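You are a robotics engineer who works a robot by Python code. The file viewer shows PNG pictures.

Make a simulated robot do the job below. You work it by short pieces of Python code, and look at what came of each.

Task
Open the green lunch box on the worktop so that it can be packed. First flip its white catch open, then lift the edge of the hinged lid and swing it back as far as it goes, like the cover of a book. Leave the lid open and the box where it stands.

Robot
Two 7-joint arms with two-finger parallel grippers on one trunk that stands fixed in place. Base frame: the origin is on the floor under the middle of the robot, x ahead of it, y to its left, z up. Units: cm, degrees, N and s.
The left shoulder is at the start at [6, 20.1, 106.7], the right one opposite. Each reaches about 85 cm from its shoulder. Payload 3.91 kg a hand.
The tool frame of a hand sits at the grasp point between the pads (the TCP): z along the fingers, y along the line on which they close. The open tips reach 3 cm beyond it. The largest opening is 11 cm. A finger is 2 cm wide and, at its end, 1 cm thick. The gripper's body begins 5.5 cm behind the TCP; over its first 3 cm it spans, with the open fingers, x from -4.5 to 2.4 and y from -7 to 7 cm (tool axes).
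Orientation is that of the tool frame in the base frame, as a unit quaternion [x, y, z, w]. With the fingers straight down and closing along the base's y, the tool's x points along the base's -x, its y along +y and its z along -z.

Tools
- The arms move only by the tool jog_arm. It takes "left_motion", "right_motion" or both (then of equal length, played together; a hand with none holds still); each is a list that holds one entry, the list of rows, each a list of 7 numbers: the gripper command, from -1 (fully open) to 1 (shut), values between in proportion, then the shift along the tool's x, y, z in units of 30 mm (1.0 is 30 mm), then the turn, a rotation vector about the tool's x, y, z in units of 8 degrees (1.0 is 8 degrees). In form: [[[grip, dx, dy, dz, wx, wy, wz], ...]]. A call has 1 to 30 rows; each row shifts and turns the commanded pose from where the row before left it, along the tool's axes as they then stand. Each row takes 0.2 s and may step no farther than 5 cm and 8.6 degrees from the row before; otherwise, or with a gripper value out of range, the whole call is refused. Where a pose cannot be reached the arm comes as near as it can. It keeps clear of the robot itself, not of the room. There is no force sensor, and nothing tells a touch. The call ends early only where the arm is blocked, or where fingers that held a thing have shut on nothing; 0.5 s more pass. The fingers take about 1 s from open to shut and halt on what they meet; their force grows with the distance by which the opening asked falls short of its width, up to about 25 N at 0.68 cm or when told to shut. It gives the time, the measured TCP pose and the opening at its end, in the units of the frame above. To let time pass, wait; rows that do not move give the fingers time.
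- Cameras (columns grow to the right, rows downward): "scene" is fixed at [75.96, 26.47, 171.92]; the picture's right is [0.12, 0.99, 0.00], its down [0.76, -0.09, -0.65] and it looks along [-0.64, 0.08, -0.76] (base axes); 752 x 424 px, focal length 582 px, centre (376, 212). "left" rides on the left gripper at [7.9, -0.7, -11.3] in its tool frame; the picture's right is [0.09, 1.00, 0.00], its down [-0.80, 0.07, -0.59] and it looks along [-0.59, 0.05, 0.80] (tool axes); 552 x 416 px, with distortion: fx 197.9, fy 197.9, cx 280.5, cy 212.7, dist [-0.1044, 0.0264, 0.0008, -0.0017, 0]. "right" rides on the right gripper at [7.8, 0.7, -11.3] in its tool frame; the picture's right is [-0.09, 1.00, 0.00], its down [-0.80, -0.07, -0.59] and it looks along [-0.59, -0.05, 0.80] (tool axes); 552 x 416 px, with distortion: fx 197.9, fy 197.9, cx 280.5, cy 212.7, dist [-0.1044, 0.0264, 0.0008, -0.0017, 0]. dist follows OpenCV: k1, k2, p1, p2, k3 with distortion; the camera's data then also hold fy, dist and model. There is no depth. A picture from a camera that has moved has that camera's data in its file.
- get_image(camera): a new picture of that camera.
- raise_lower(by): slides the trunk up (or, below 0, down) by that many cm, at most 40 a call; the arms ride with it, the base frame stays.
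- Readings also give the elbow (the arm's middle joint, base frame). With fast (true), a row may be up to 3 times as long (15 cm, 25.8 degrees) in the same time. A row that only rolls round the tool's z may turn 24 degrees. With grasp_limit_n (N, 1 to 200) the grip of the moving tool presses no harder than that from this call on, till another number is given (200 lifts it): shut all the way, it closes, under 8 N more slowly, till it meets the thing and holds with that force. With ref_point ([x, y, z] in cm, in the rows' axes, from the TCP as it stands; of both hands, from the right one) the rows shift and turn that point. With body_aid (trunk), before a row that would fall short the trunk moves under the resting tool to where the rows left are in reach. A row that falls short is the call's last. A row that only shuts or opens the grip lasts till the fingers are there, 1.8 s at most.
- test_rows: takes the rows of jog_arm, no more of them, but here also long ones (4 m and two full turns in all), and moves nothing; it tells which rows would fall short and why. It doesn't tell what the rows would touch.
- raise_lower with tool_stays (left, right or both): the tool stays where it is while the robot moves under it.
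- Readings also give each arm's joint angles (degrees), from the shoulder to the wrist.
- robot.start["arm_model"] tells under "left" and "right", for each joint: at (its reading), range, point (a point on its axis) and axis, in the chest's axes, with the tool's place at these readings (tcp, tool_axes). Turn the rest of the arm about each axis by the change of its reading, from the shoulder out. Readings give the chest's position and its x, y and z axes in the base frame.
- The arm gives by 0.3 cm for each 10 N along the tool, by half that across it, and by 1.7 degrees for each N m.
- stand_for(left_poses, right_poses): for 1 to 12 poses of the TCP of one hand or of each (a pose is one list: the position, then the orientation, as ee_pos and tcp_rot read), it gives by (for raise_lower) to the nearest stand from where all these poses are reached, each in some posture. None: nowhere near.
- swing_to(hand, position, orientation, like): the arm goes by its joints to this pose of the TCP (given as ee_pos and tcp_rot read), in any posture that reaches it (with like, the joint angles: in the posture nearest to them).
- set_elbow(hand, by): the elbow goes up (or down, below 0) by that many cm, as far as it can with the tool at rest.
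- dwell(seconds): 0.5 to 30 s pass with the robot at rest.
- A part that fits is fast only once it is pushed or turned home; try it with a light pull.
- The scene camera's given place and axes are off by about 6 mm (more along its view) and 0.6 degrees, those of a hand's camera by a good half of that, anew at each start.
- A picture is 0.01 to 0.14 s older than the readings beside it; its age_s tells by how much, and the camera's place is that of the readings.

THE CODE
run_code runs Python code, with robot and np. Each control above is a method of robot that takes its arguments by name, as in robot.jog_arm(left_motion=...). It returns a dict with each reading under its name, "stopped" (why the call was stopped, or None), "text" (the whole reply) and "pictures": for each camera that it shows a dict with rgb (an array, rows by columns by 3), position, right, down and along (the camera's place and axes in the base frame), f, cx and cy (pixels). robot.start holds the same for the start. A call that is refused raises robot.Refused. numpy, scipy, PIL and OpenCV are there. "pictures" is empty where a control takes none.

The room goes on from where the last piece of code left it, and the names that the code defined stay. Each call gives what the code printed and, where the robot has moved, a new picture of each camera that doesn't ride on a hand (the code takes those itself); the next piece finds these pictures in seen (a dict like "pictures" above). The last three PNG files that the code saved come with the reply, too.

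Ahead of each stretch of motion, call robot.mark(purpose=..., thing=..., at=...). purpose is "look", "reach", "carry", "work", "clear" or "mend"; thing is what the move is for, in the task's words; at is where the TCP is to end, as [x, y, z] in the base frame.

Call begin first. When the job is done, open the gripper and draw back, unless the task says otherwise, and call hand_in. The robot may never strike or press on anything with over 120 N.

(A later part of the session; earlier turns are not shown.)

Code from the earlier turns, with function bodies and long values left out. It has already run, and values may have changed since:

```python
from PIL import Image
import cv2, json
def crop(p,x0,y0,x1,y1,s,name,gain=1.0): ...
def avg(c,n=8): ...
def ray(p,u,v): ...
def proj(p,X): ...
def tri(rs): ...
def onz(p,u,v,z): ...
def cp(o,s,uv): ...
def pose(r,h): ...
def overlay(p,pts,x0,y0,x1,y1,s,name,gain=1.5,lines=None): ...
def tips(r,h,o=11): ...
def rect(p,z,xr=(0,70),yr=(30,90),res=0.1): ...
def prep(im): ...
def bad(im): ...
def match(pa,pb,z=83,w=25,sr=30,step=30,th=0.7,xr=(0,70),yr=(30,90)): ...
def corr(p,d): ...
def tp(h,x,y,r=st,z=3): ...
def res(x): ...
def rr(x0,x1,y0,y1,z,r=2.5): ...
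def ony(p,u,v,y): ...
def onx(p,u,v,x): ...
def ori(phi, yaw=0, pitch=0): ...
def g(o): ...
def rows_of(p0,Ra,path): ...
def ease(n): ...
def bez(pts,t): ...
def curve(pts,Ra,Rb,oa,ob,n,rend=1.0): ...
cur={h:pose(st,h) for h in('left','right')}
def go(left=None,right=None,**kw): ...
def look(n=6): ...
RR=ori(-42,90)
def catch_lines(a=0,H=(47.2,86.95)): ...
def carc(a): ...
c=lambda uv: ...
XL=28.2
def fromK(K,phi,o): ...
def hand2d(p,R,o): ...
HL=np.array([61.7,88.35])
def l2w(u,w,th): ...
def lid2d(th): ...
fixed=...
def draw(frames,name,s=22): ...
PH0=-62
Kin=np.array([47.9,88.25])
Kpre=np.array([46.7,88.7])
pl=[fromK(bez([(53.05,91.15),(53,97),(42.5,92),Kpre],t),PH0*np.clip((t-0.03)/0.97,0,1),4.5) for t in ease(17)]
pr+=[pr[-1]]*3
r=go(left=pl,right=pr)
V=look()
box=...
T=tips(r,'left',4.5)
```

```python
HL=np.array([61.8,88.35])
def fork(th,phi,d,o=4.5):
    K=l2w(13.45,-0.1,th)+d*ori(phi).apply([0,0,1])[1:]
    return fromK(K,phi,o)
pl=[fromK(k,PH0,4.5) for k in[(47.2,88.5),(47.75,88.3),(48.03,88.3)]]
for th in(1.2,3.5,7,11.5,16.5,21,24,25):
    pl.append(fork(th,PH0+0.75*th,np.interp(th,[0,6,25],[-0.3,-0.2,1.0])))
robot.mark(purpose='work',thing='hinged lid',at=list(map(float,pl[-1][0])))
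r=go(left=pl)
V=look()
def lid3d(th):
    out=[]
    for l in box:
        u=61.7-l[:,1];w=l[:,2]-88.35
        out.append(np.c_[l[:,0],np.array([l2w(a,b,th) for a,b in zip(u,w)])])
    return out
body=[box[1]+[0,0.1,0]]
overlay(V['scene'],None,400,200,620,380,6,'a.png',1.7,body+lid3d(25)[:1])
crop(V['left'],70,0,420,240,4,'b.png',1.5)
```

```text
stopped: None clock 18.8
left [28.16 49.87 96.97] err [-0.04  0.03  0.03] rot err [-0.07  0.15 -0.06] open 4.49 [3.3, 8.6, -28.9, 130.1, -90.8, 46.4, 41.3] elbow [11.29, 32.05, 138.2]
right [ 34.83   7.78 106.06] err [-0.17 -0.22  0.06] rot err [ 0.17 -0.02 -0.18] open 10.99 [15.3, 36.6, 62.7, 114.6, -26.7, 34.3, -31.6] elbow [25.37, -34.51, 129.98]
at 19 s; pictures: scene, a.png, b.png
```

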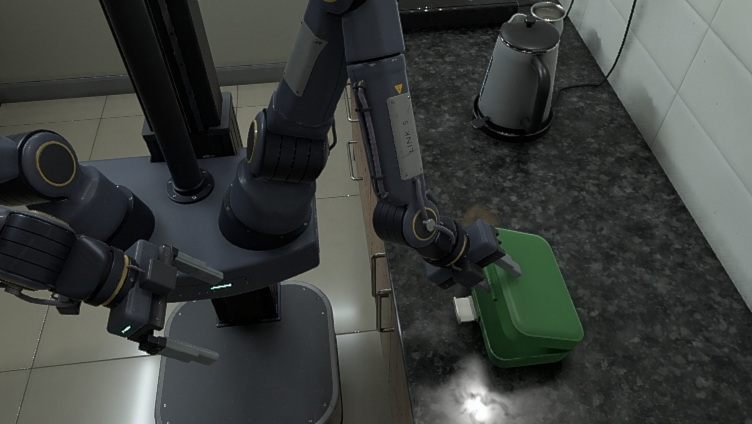

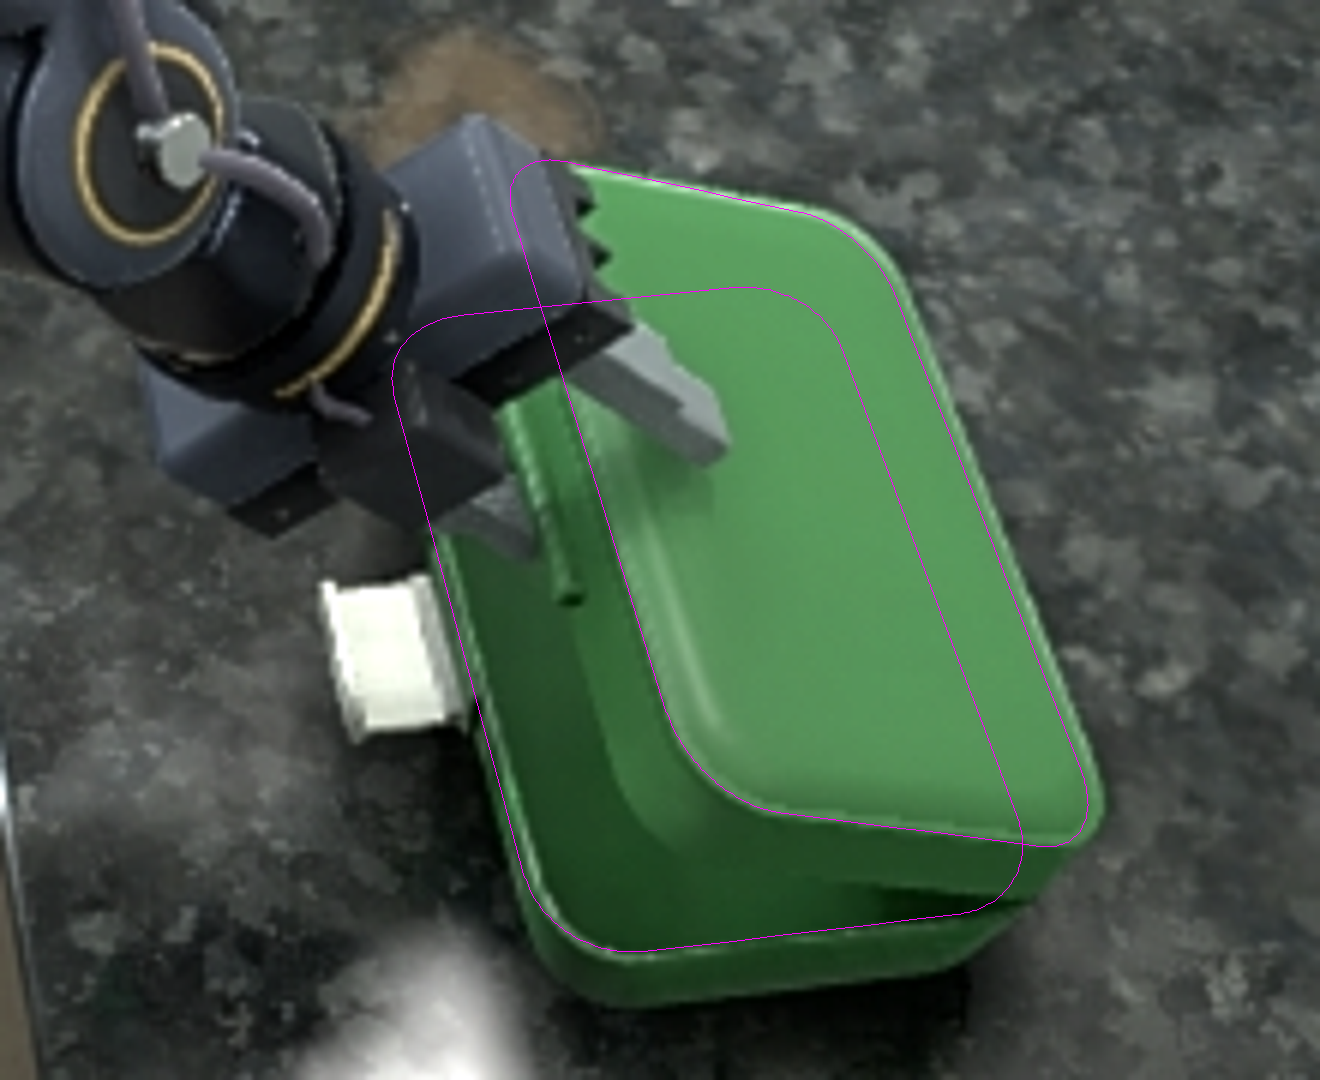

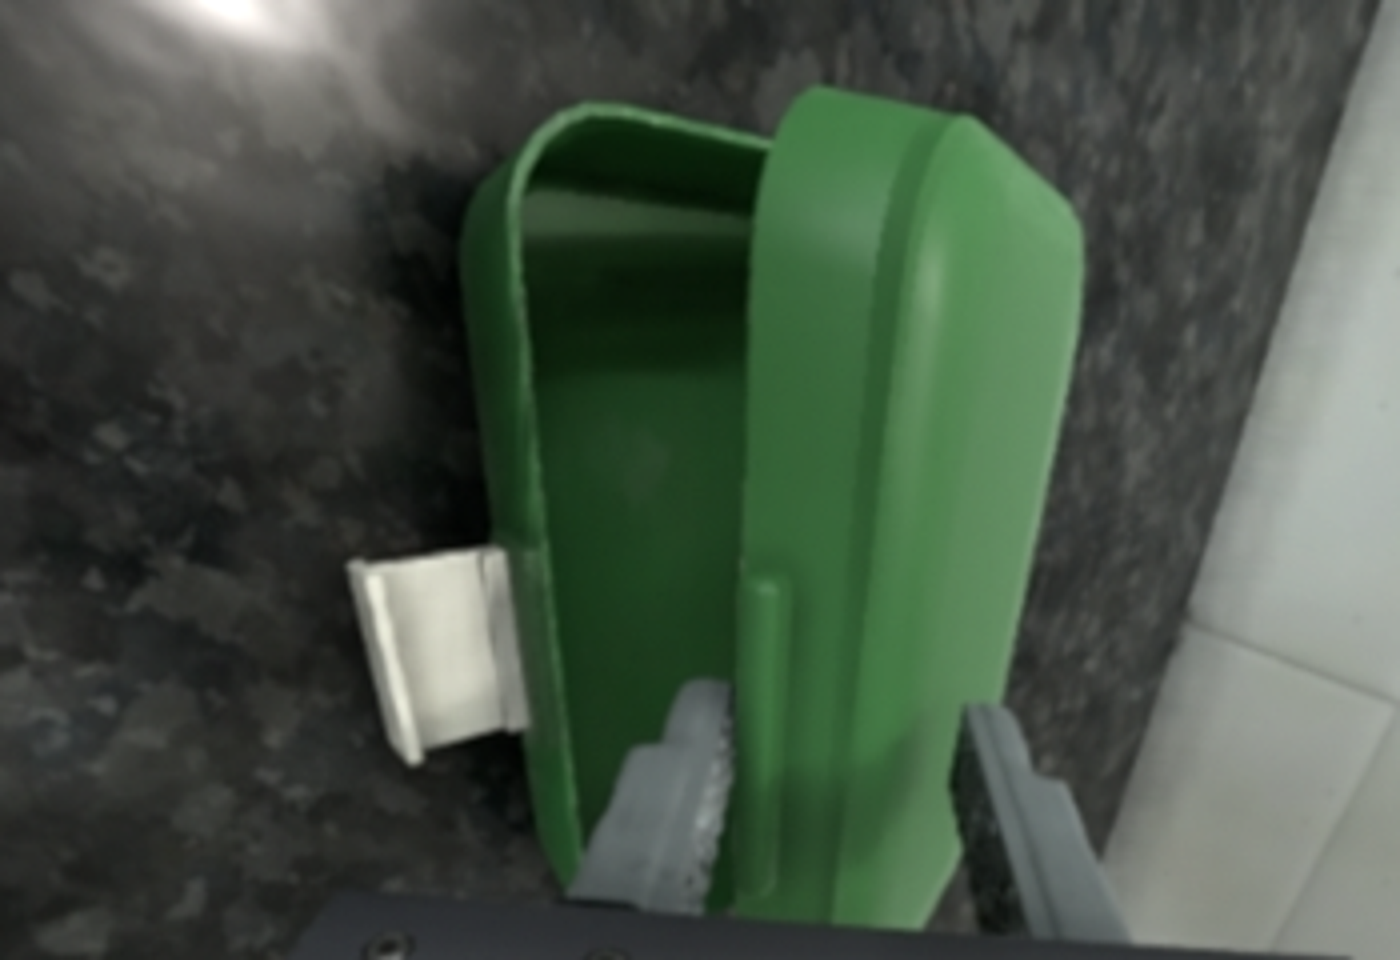

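```python
pl=[]
for t in ease(11):
    th=25+(98-25)*t
    pl.append(fork(th,np.interp(th,[25,98],[PH0+0.75*25,3]),np.interp(th,[25,50,98],[1.0,1.8,1.9])))
robot.mark(purpose='work',thing='hinged lid',at=list(map(float,pl[-1][0])))
r=go(left=pl)
V=look()
overlay(V['scene'],None,430,170,680,380,5,'a.png',1.7,body+lid3d(98))
overlay(V['left'],None,70,0,420,240,4,'b.png',1.5,body+lid3d(98))
crop(V['right'],230,130,390,260,8,'c.png',2)
```

```text
stopped: None clock 21.9
left [ 28.19  65.94 102.8 ] err [-0.01  0.06  0.14] rot err [ 0.02 -0.   -0.11] open 4.49 [40.0, 24.4, -31.6, 67.1, 6.4, 75.7, -68.4] elbow [16.87, 38.93, 132.51]
right [ 34.85   7.81 106.11] err [-0.15 -0.19  0.11] rot err [ 0.17 -0.02 -0.18] open 10.99 [15.4, 36.6, 62.7, 114.7, -26.7, 34.3, -31.6] elbow [25.27, -34.39, 130.52]
at 22 s; pictures: scene, a.png, b.png, c.png
```

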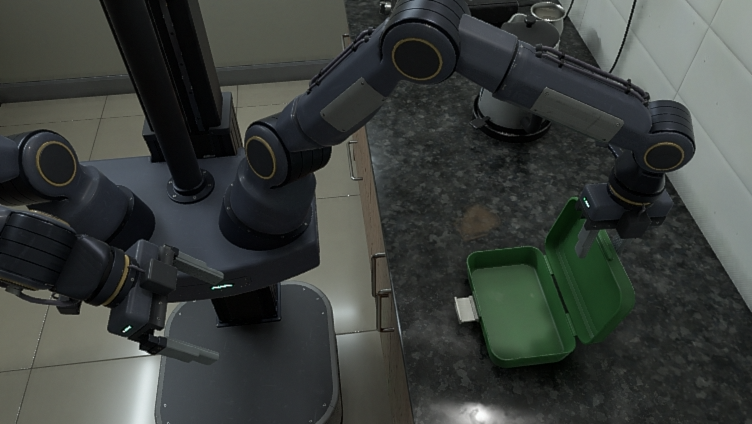

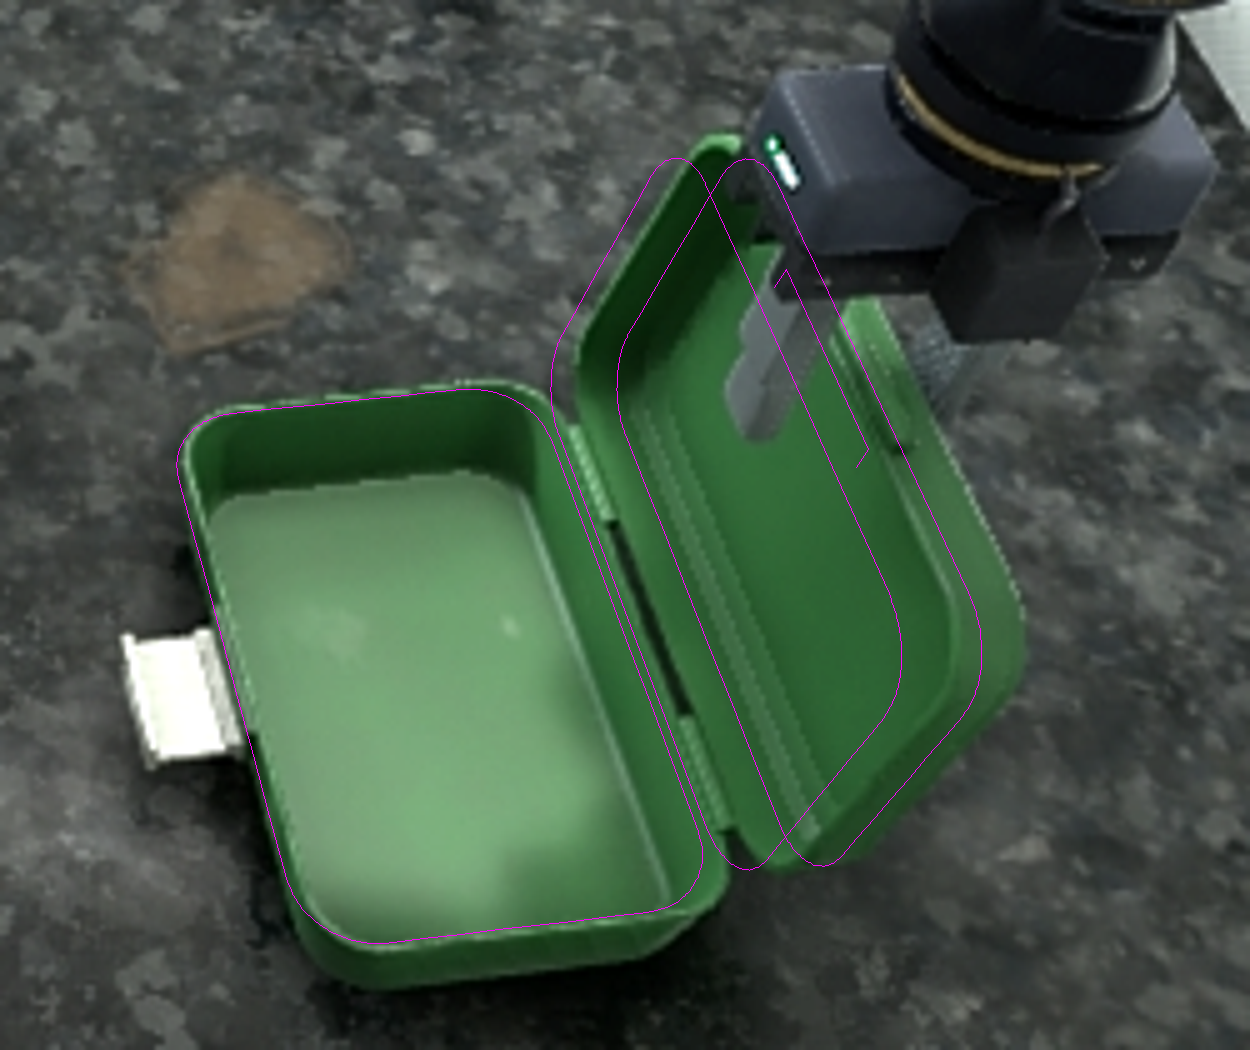

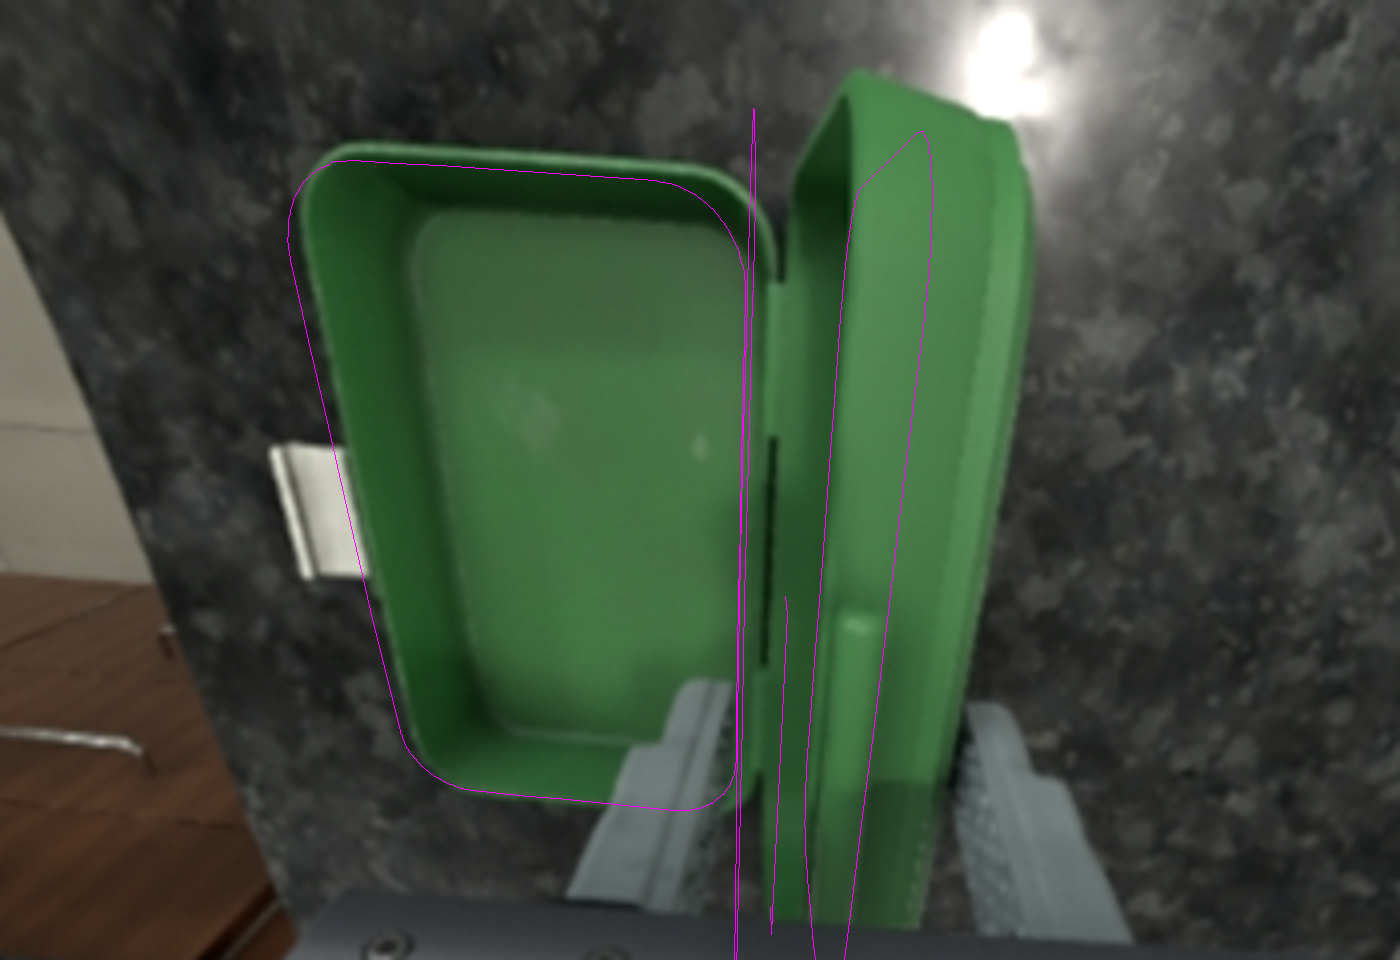

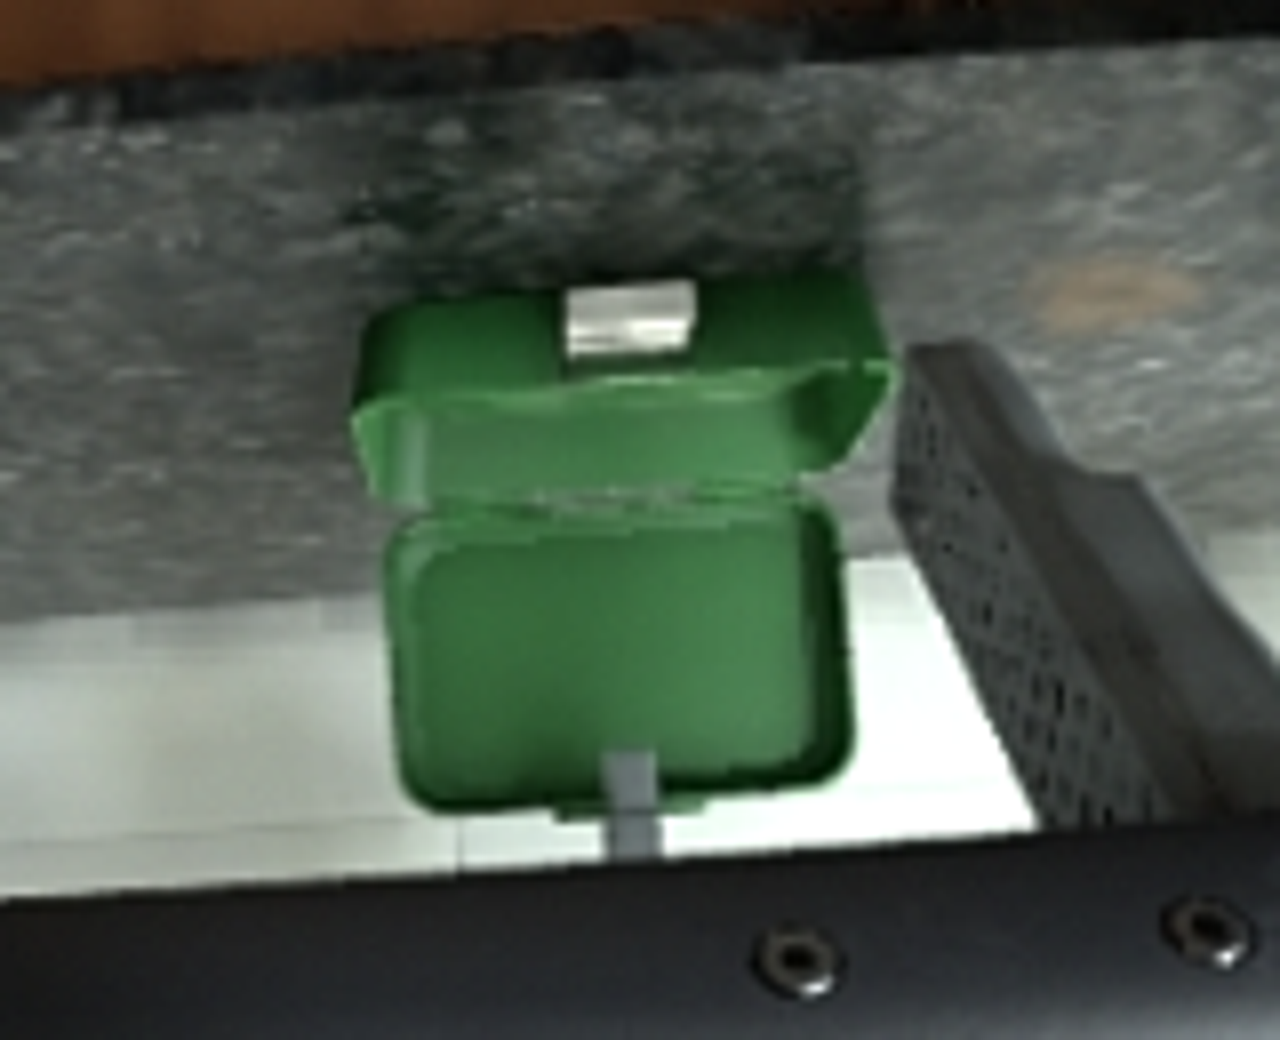

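```python
cs=lambda uv:cp((430,170),5,uv);cl=lambda uv:cp((70,0),4,uv);cr=lambda uv:cp((230,130),8,uv)
print('hinge',tri([ray(V['scene'],*cs((610,520))),ray(V['left'],*cl((774,436)))]),tri([ray(V['scene'],*cs((685,714))),ray(V['left'],*cl((763,666)))]),onz(V['scene'],*cs((610,520)),88.5))
print('tab end',tri([ray(V['right'],*cr((703,808))),ray(V['left'],*cl((860,622)))]),tri([ray(V['right'],*cr((555,820))),ray(V['scene'],*cs((910,443)))]))
print('tab scene',onx(V['scene'],*cs((910,443)),31.5),'tab left',onx(V['left'],*cl((860,622)),24.8))
print('rim',ony(V['right'],*cr((750,800)),65),'scene rim',onz(V['scene'],*cs((915,525)),102.2),'scene top edge',onz(V['scene'],*cs((985,525)),101.6))
print('left rim',onz(V['left'],*cl((832,640)),102.2),'top edge',onz(V['left'],*cl((938,640)),101.6),'dome',onz(V['left'],*cl((975,640)),100.3))
print(tips(r,'left',4.5).round(2))
```

```text
hinge (array([24.2 , 62.56, 88.48]), [0.05, 0.05]) (array([31.78, 62.55, 88.45]), [0.02, 0.02]) [24.18858037 62.51254557 88.5       ]
tab end (array([ 24.68,  65.68, 102.38]), [0.1, 0.1]) (array([ 31.31,  65.9 , 102.36]), [0.05, 0.05])
tab scene [ 31.5         65.76311999 102.57054006] tab left [ 24.8         65.69233066 102.3484224 ]
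rim [ 22.54347266  65.         102.20896532] scene rim [ 34.02228198  65.02728948 102.2       ] scene top edge [ 33.90652721  67.35654639 101.6       ]
left rim [ 25.2045498   65.27205226 102.2       ] top edge [ 25.23378567  67.04066435 101.6       ] dome [ 25.63678653  67.86599196 100.3       ]
[[29.19 63.54 99.92]
 [27.19 63.54 99.92]
 [29.18 62.54 99.97]
 [27.18 62.54 99.97]
 [29.19 68.03 99.69]
 [27.19 68.03 99.69]
 [29.2  69.03 99.64]
 [27.2  69.03 99.64]]
at 22 s; pictures: none, as the robot has not moved
```

```python
HL=np.array([62.5,88.4])
def lid2d(th): return np.array([l2w(u,w,th) for u,w in[(.4,0),(.5,2.5),(2,3.1),(12.5,3.1),(14.1,2.4),(14.15,1.05),(14.95,1.05),(14.95,.3),(14.15,.3),(14.15,0),(13.85,0),(13.8,2.3),(12.5,2.7),(2,2.7),(.7,2.3),(.7,0)]])
def support(th,phi,o,ext=0):
    R=ori(phi);ey=R.apply([0,1,0])[1:];ez=R.apply([0,0,1])[1:]
    a=(lid2d(th)@ey).max()+ext
    b=l2w(14.1,2.4,th)@ez+np.interp(th,[100,145,180],[2.1,1.3,-0.4])
    tip=a*ey+b*ez
    return (np.array([XL,*tip])-R.apply([0,o/2,3]),R,o)
print(support(100,3,4.5)[0],cur['left'][0])
pl=[support(100+45*t,3+11*t,4.5+6.5*t) for t in ease(9)]
p2=[support(145+35*t,14,11,0.3*t) for t in ease(7)]
t=robot.test_rows(left_motion=[rows_of(*cur['left'],pl+p2)])['text'];print(t)
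print(np.array([p[0] for p in pl+p2]).round(1))
draw([(support(100,3,4.5),100),(pl[4],122.5+3.7),(pl[-1],145),(p2[-1],180)],'a.png')
```

```text
[ 28.2         65.61127023 102.85939912] [ 28.2         65.87733741 102.66375942]
every row is in reach
[[ 28.2  65.8 102.8]
 [ 28.2  66.4 102.5]
 [ 28.2  67.2 102. ]
 [ 28.2  68.1 101.3]
 [ 28.2  68.9 100.4]
 [ 28.2  69.6  99.4]
 [ 28.2  70.1  98.4]
 [ 28.2  70.4  97.8]
 [ 28.2  70.5  97.5]
 [ 28.2  70.7  97.1]
 [ 28.2  71.3  96.2]
 [ 28.2  71.9  94.9]
 [ 28.2  72.4  93.3]
 [ 28.2  72.7  91.9]
 [ 28.2  72.8  90.8]
 [ 28.2  72.9  90.4]]
at 22 s; pictures: scene, a.png
```

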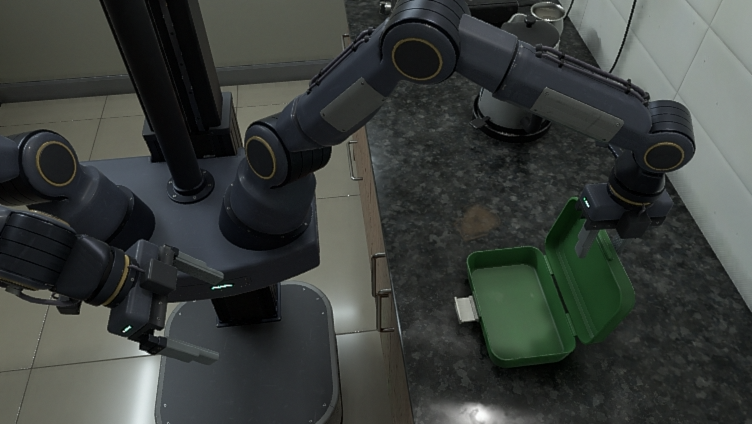

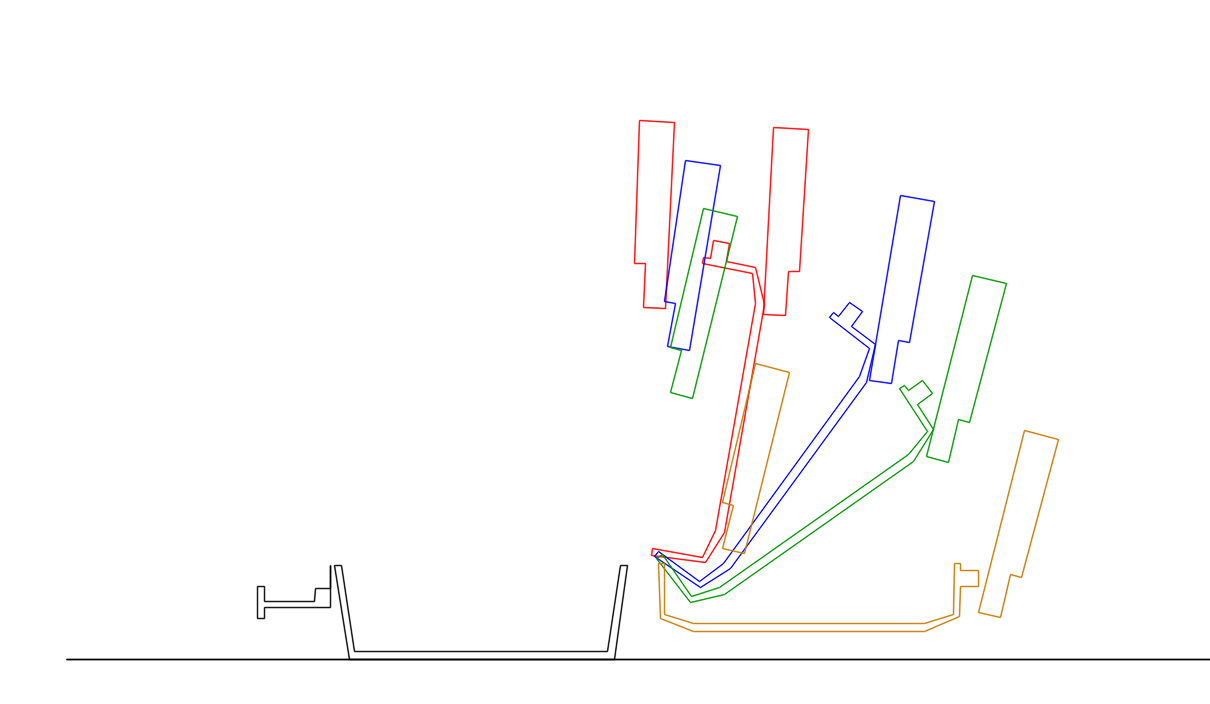

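```python
off=cur['left'][0]-support(100,3,4.5)[0]
ts=ease(9)
pl=[support(100+45*t,3+11*t,4.5+6.5*t) for t in ts]
pl=[(p+off*(1-ts[i]),R,pl[min(i+1,8)][2]) for i,(p,R,o) in enumerate(pl)]
robot.mark(purpose='work',thing='hinged lid',at=list(map(float,pl[-1][0])))
r=go(left=pl)
V=look()
body=[rr(17.8,38.5,48.4,62.15,88.35)]
def lid3d(th):
    out=[]
    for l in [body[0],rr(18,38.3,48.5,62.0,90.85)]:
        out.append(np.c_[l[:,0],np.array([l2w(HL[0]-y,z-HL[1],th) for y,z in l[:,1:]])])
    return out
overlay(V['scene'],None,430,170,710,390,5,'a.png',1.7,body+lid3d(145)[:1])
overlay(V['left'],None,70,0,460,250,3,'b.png',1.5,body+lid3d(145)[:1])
```

```text
stopped: None clock 24.1
left [28.1  70.51 97.67] err [-0.1   0.01  0.17] rot err [-0.02  0.09 -0.24] open 10.76 [54.7, 41.9, -27.2, 43.5, 16.1, 91.7, -73.5] elbow [19.03, 46.15, 124.08]
right [ 34.85   7.82 106.11] err [-0.15 -0.18  0.11] rot err [ 0.17 -0.02 -0.18] open 10.99 [15.5, 36.5, 62.8, 114.7, -26.7, 34.2, -31.6] elbow [25.27, -34.39, 130.52]
at 24 s; pictures: scene, a.png, b.png
```

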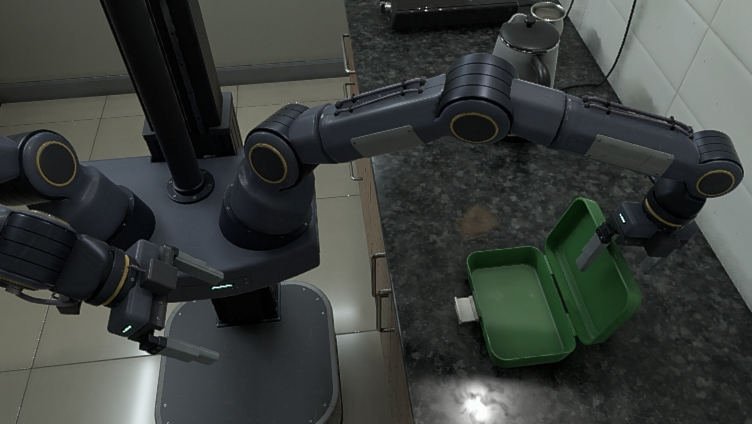

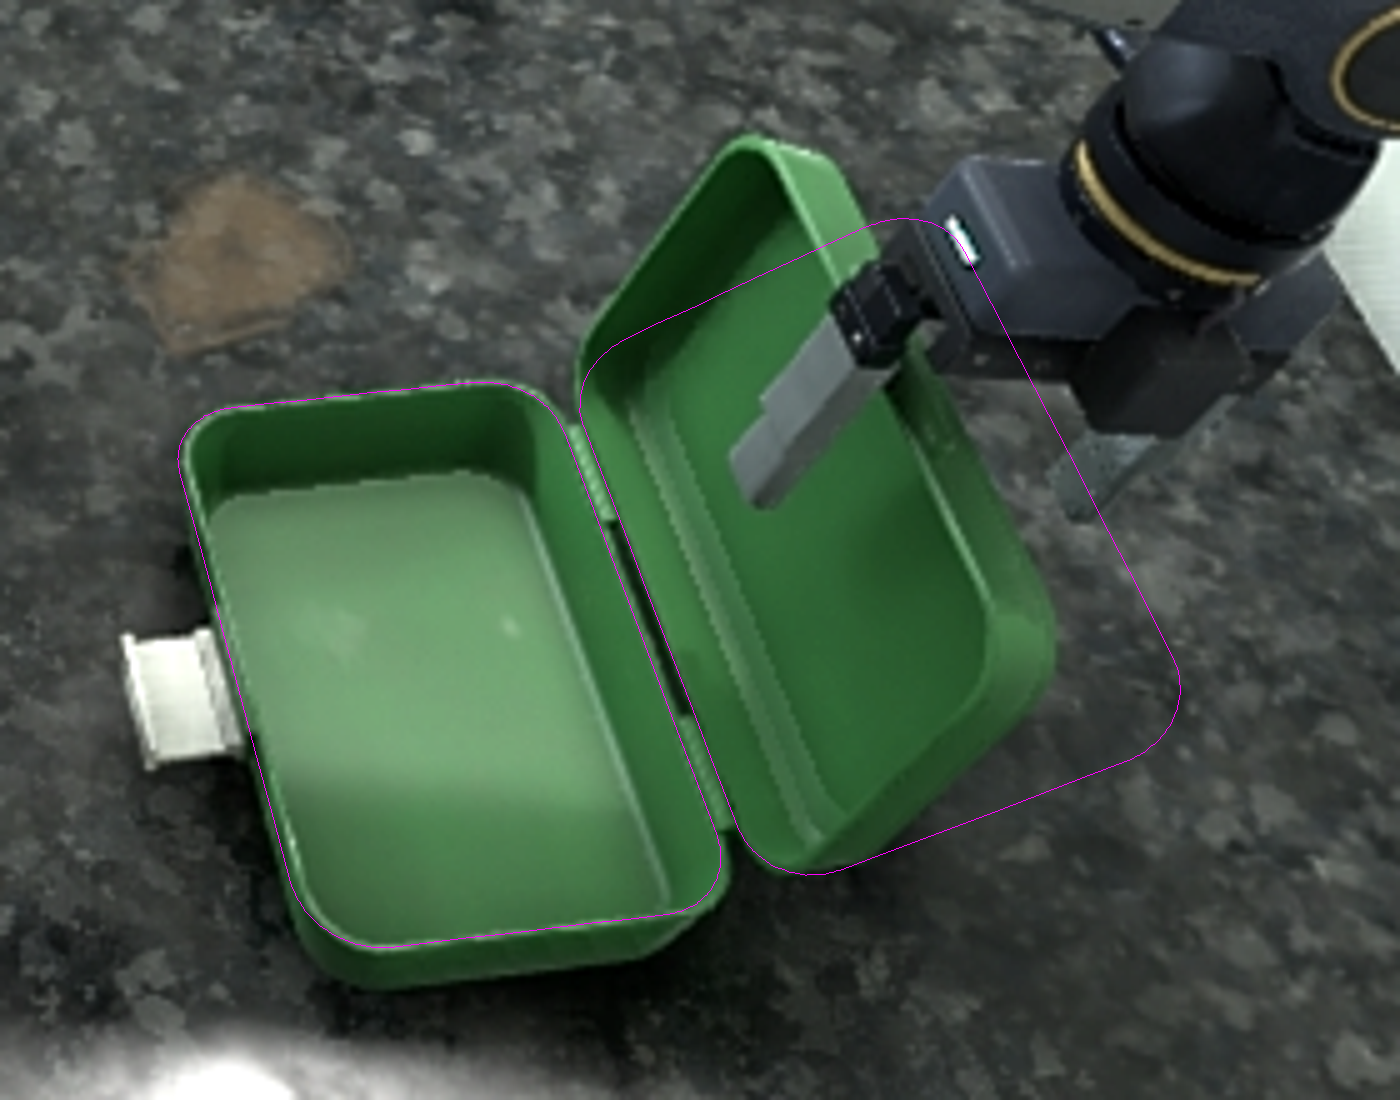

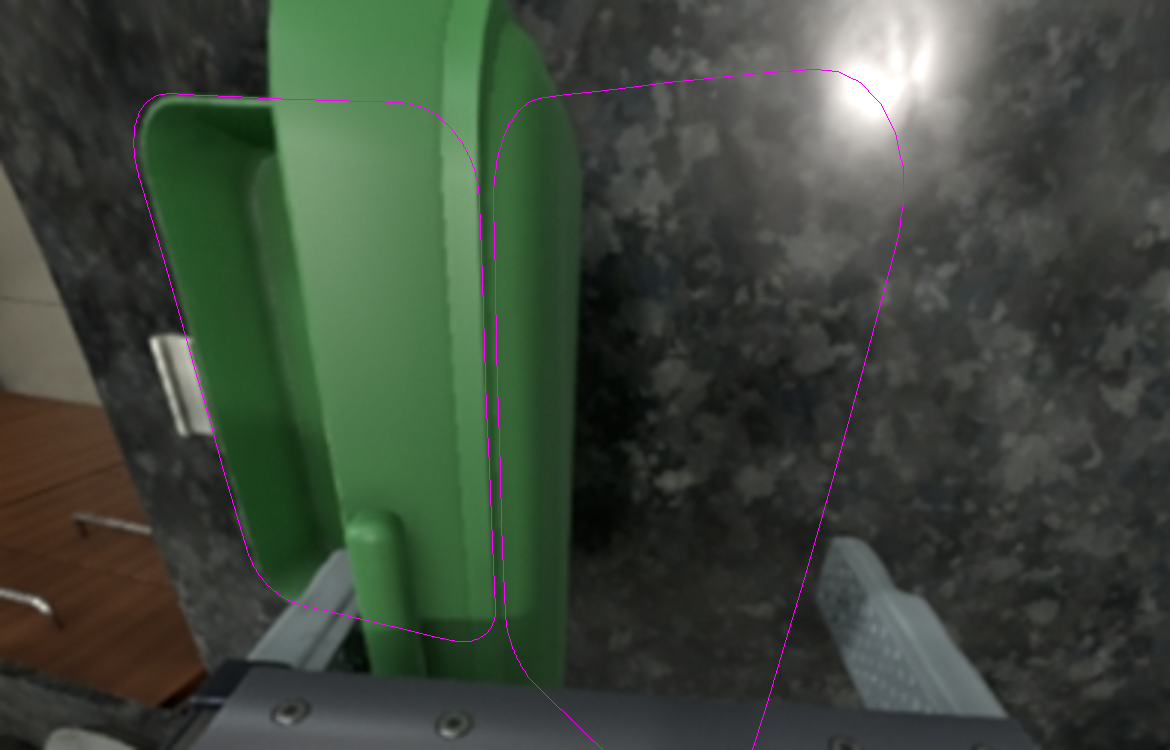

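```python
V5=look()
crop(V5['scene'],560,185,680,290,10,'a.png',2.2)
crop(V5['left'],60,140,220,260,8,'b.png',2)
crop(V5['right'],260,150,360,260,10,'c.png',2)
print(np.abs(V5['left']['rgb'].astype(float)-V['left']['rgb']).mean())
X=onx(V5['left'],*cp((70,0),3,(375,522)),24.8);print(X,np.degrees(np.arctan2(X[2]-88.4,62.5-X[1])),np.hypot(X[2]-88.4,62.5-X[1]))
X=onx(V5['scene'],*cp((430,170),5,(950,447)),31.5);print(X,np.degrees(np.arctan2(X[2]-88.4,62.5-X[1])))
```

```text
2.7861723685432924
[ 24.8         66.91410854 102.0696996 ] 107.89588511476919 14.364715146129969
[ 31.5         67.11204652 102.13678577] 108.5591794255842
at 24 s; pictures: a.png, b.png, c.png
```

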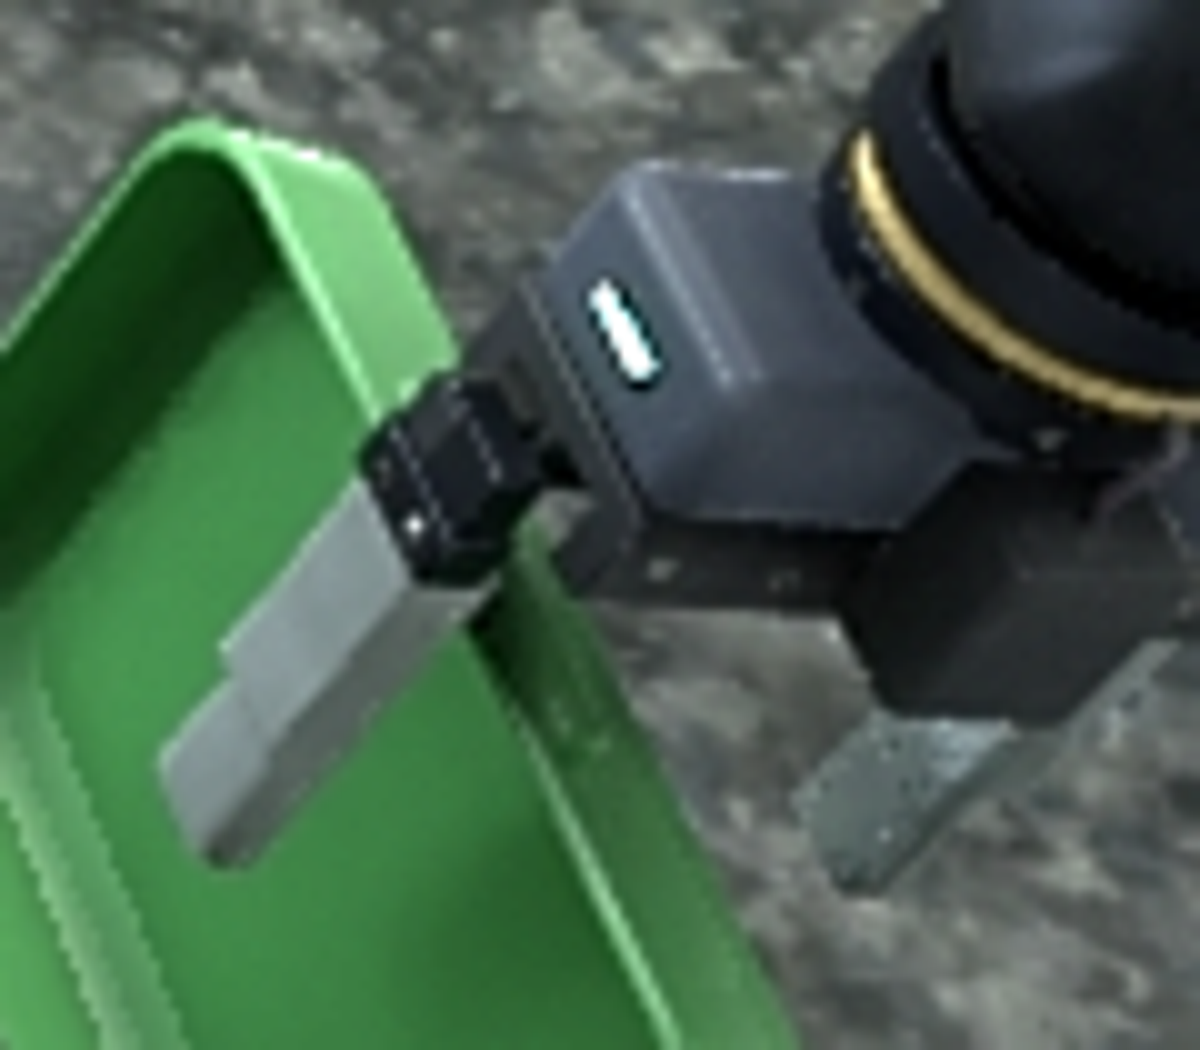

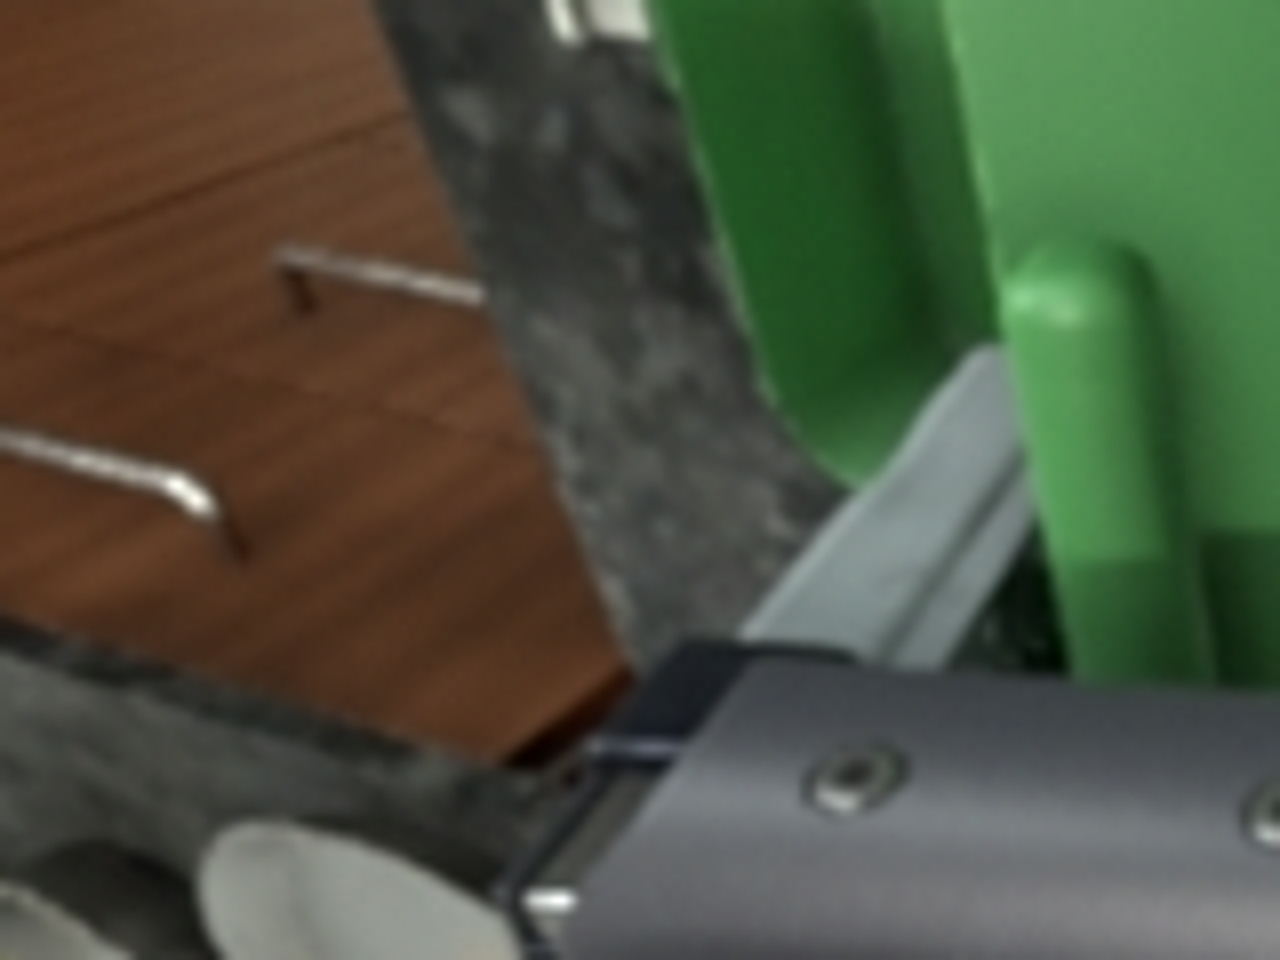

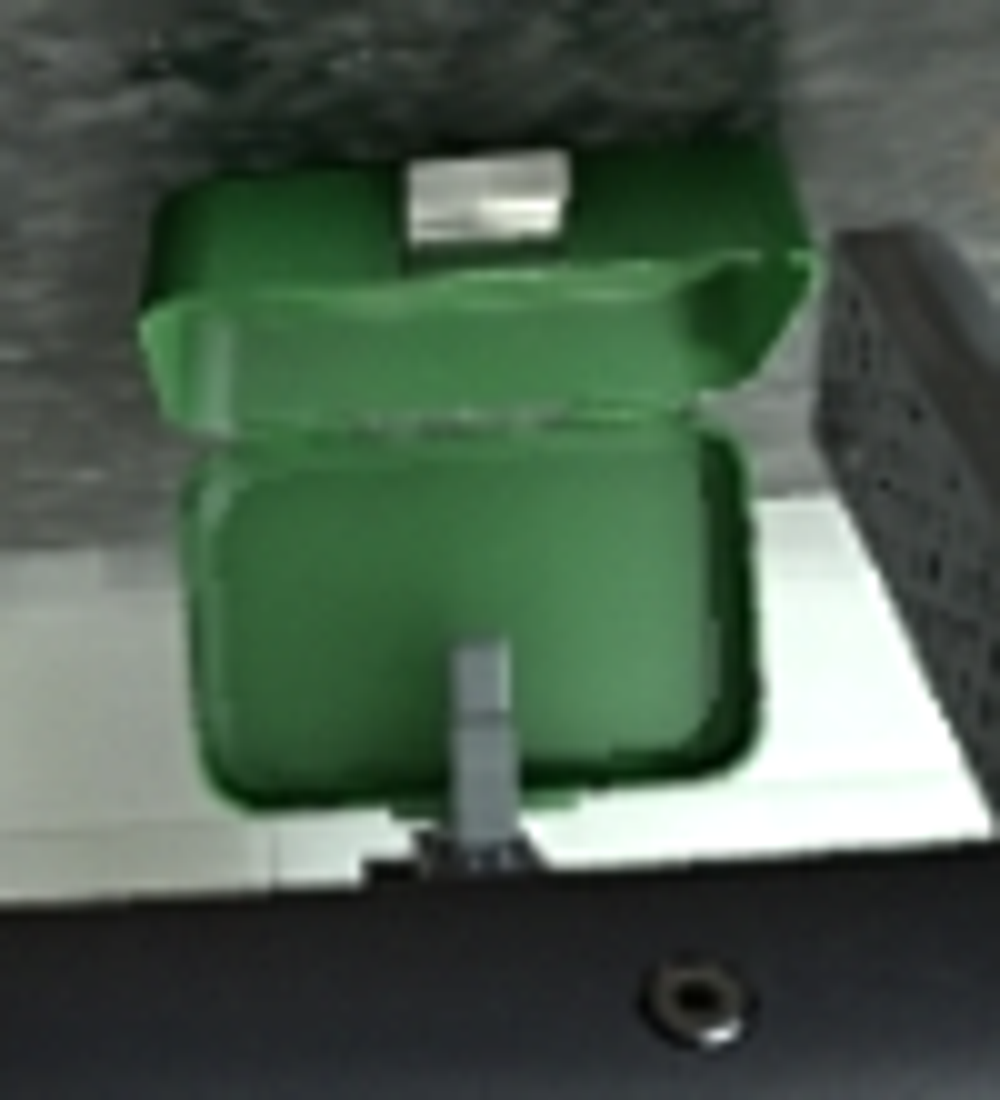

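```python
p0,Rl=cur['left']
pl=curve([p0,p0+Rl.apply([0,0,-4]),p0+Rl.apply([0,0.9,-4.2])],Rl,Rl,11,11,6)
robot.mark(purpose='work',thing='hinged lid',at=list(map(float,pl[-1][0])))
r=go(left=pl)
V6=V=look()
overlay(V['scene'],None,430,170,710,390,5,'a.png',1.7,body+lid3d(105)[:1])
overlay(V['left'],None,70,0,460,250,3,'b.png',1.5,body+lid3d(105)[:1])
def shift(A,B,x0,y0,x1,y1):
    a=cv2.cvtColor(A['rgb'],cv2.COLOR_RGB2GRAY).astype(np.float32);b=cv2.cvtColor(B['rgb'],cv2.COLOR_RGB2GRAY).astype(np.float32)
    W=np.array([[1,0,x0],[0,1,y0]],np.float32)
    cc,W=cv2.findTransformECC(a[y0:y1,x0:x1],b,W,cv2.MOTION_TRANSLATION);return (W[:,2]-[x0,y0]).round(2),round(cc,2)
print('catch',shift(V5['scene'],V['scene'],452,293,482,326),'lid corner',shift(V5['scene'],V['scene'],620,285,646,315),'hinge',shift(V5['scene'],V['scene'],560,305,580,340),'catch in right cam',shift(V5['right'],V['right'],297,162,320,178))
```

```text
stopped: None clock 25.6
left [ 28.13  72.47 101.39] err [-0.07  0.08  0.03] rot err [-0.02  0.09 -0.24] open 10.77 [58.4, 45.0, -26.2, 29.1, 17.1, 102.2, -72.1] elbow [18.6, 47.47, 122.07]
right [ 34.85   7.82 106.11] err [-0.15 -0.18  0.11] rot err [ 0.17 -0.02 -0.18] open 10.99 [15.4, 36.5, 62.7, 114.7, -26.7, 34.2, -31.6] elbow [25.27, -34.39, 130.52]
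catch (array([ 0.9, -1.5]), 0.98) lid corner (array([2.68, 0.07]), 0.9) hinge (array([1.  , 0.06]), 0.95) catch in right cam (array([0.11, 1.56]), 0.98)
at 26 s; pictures: scene, a.png, b.png
```

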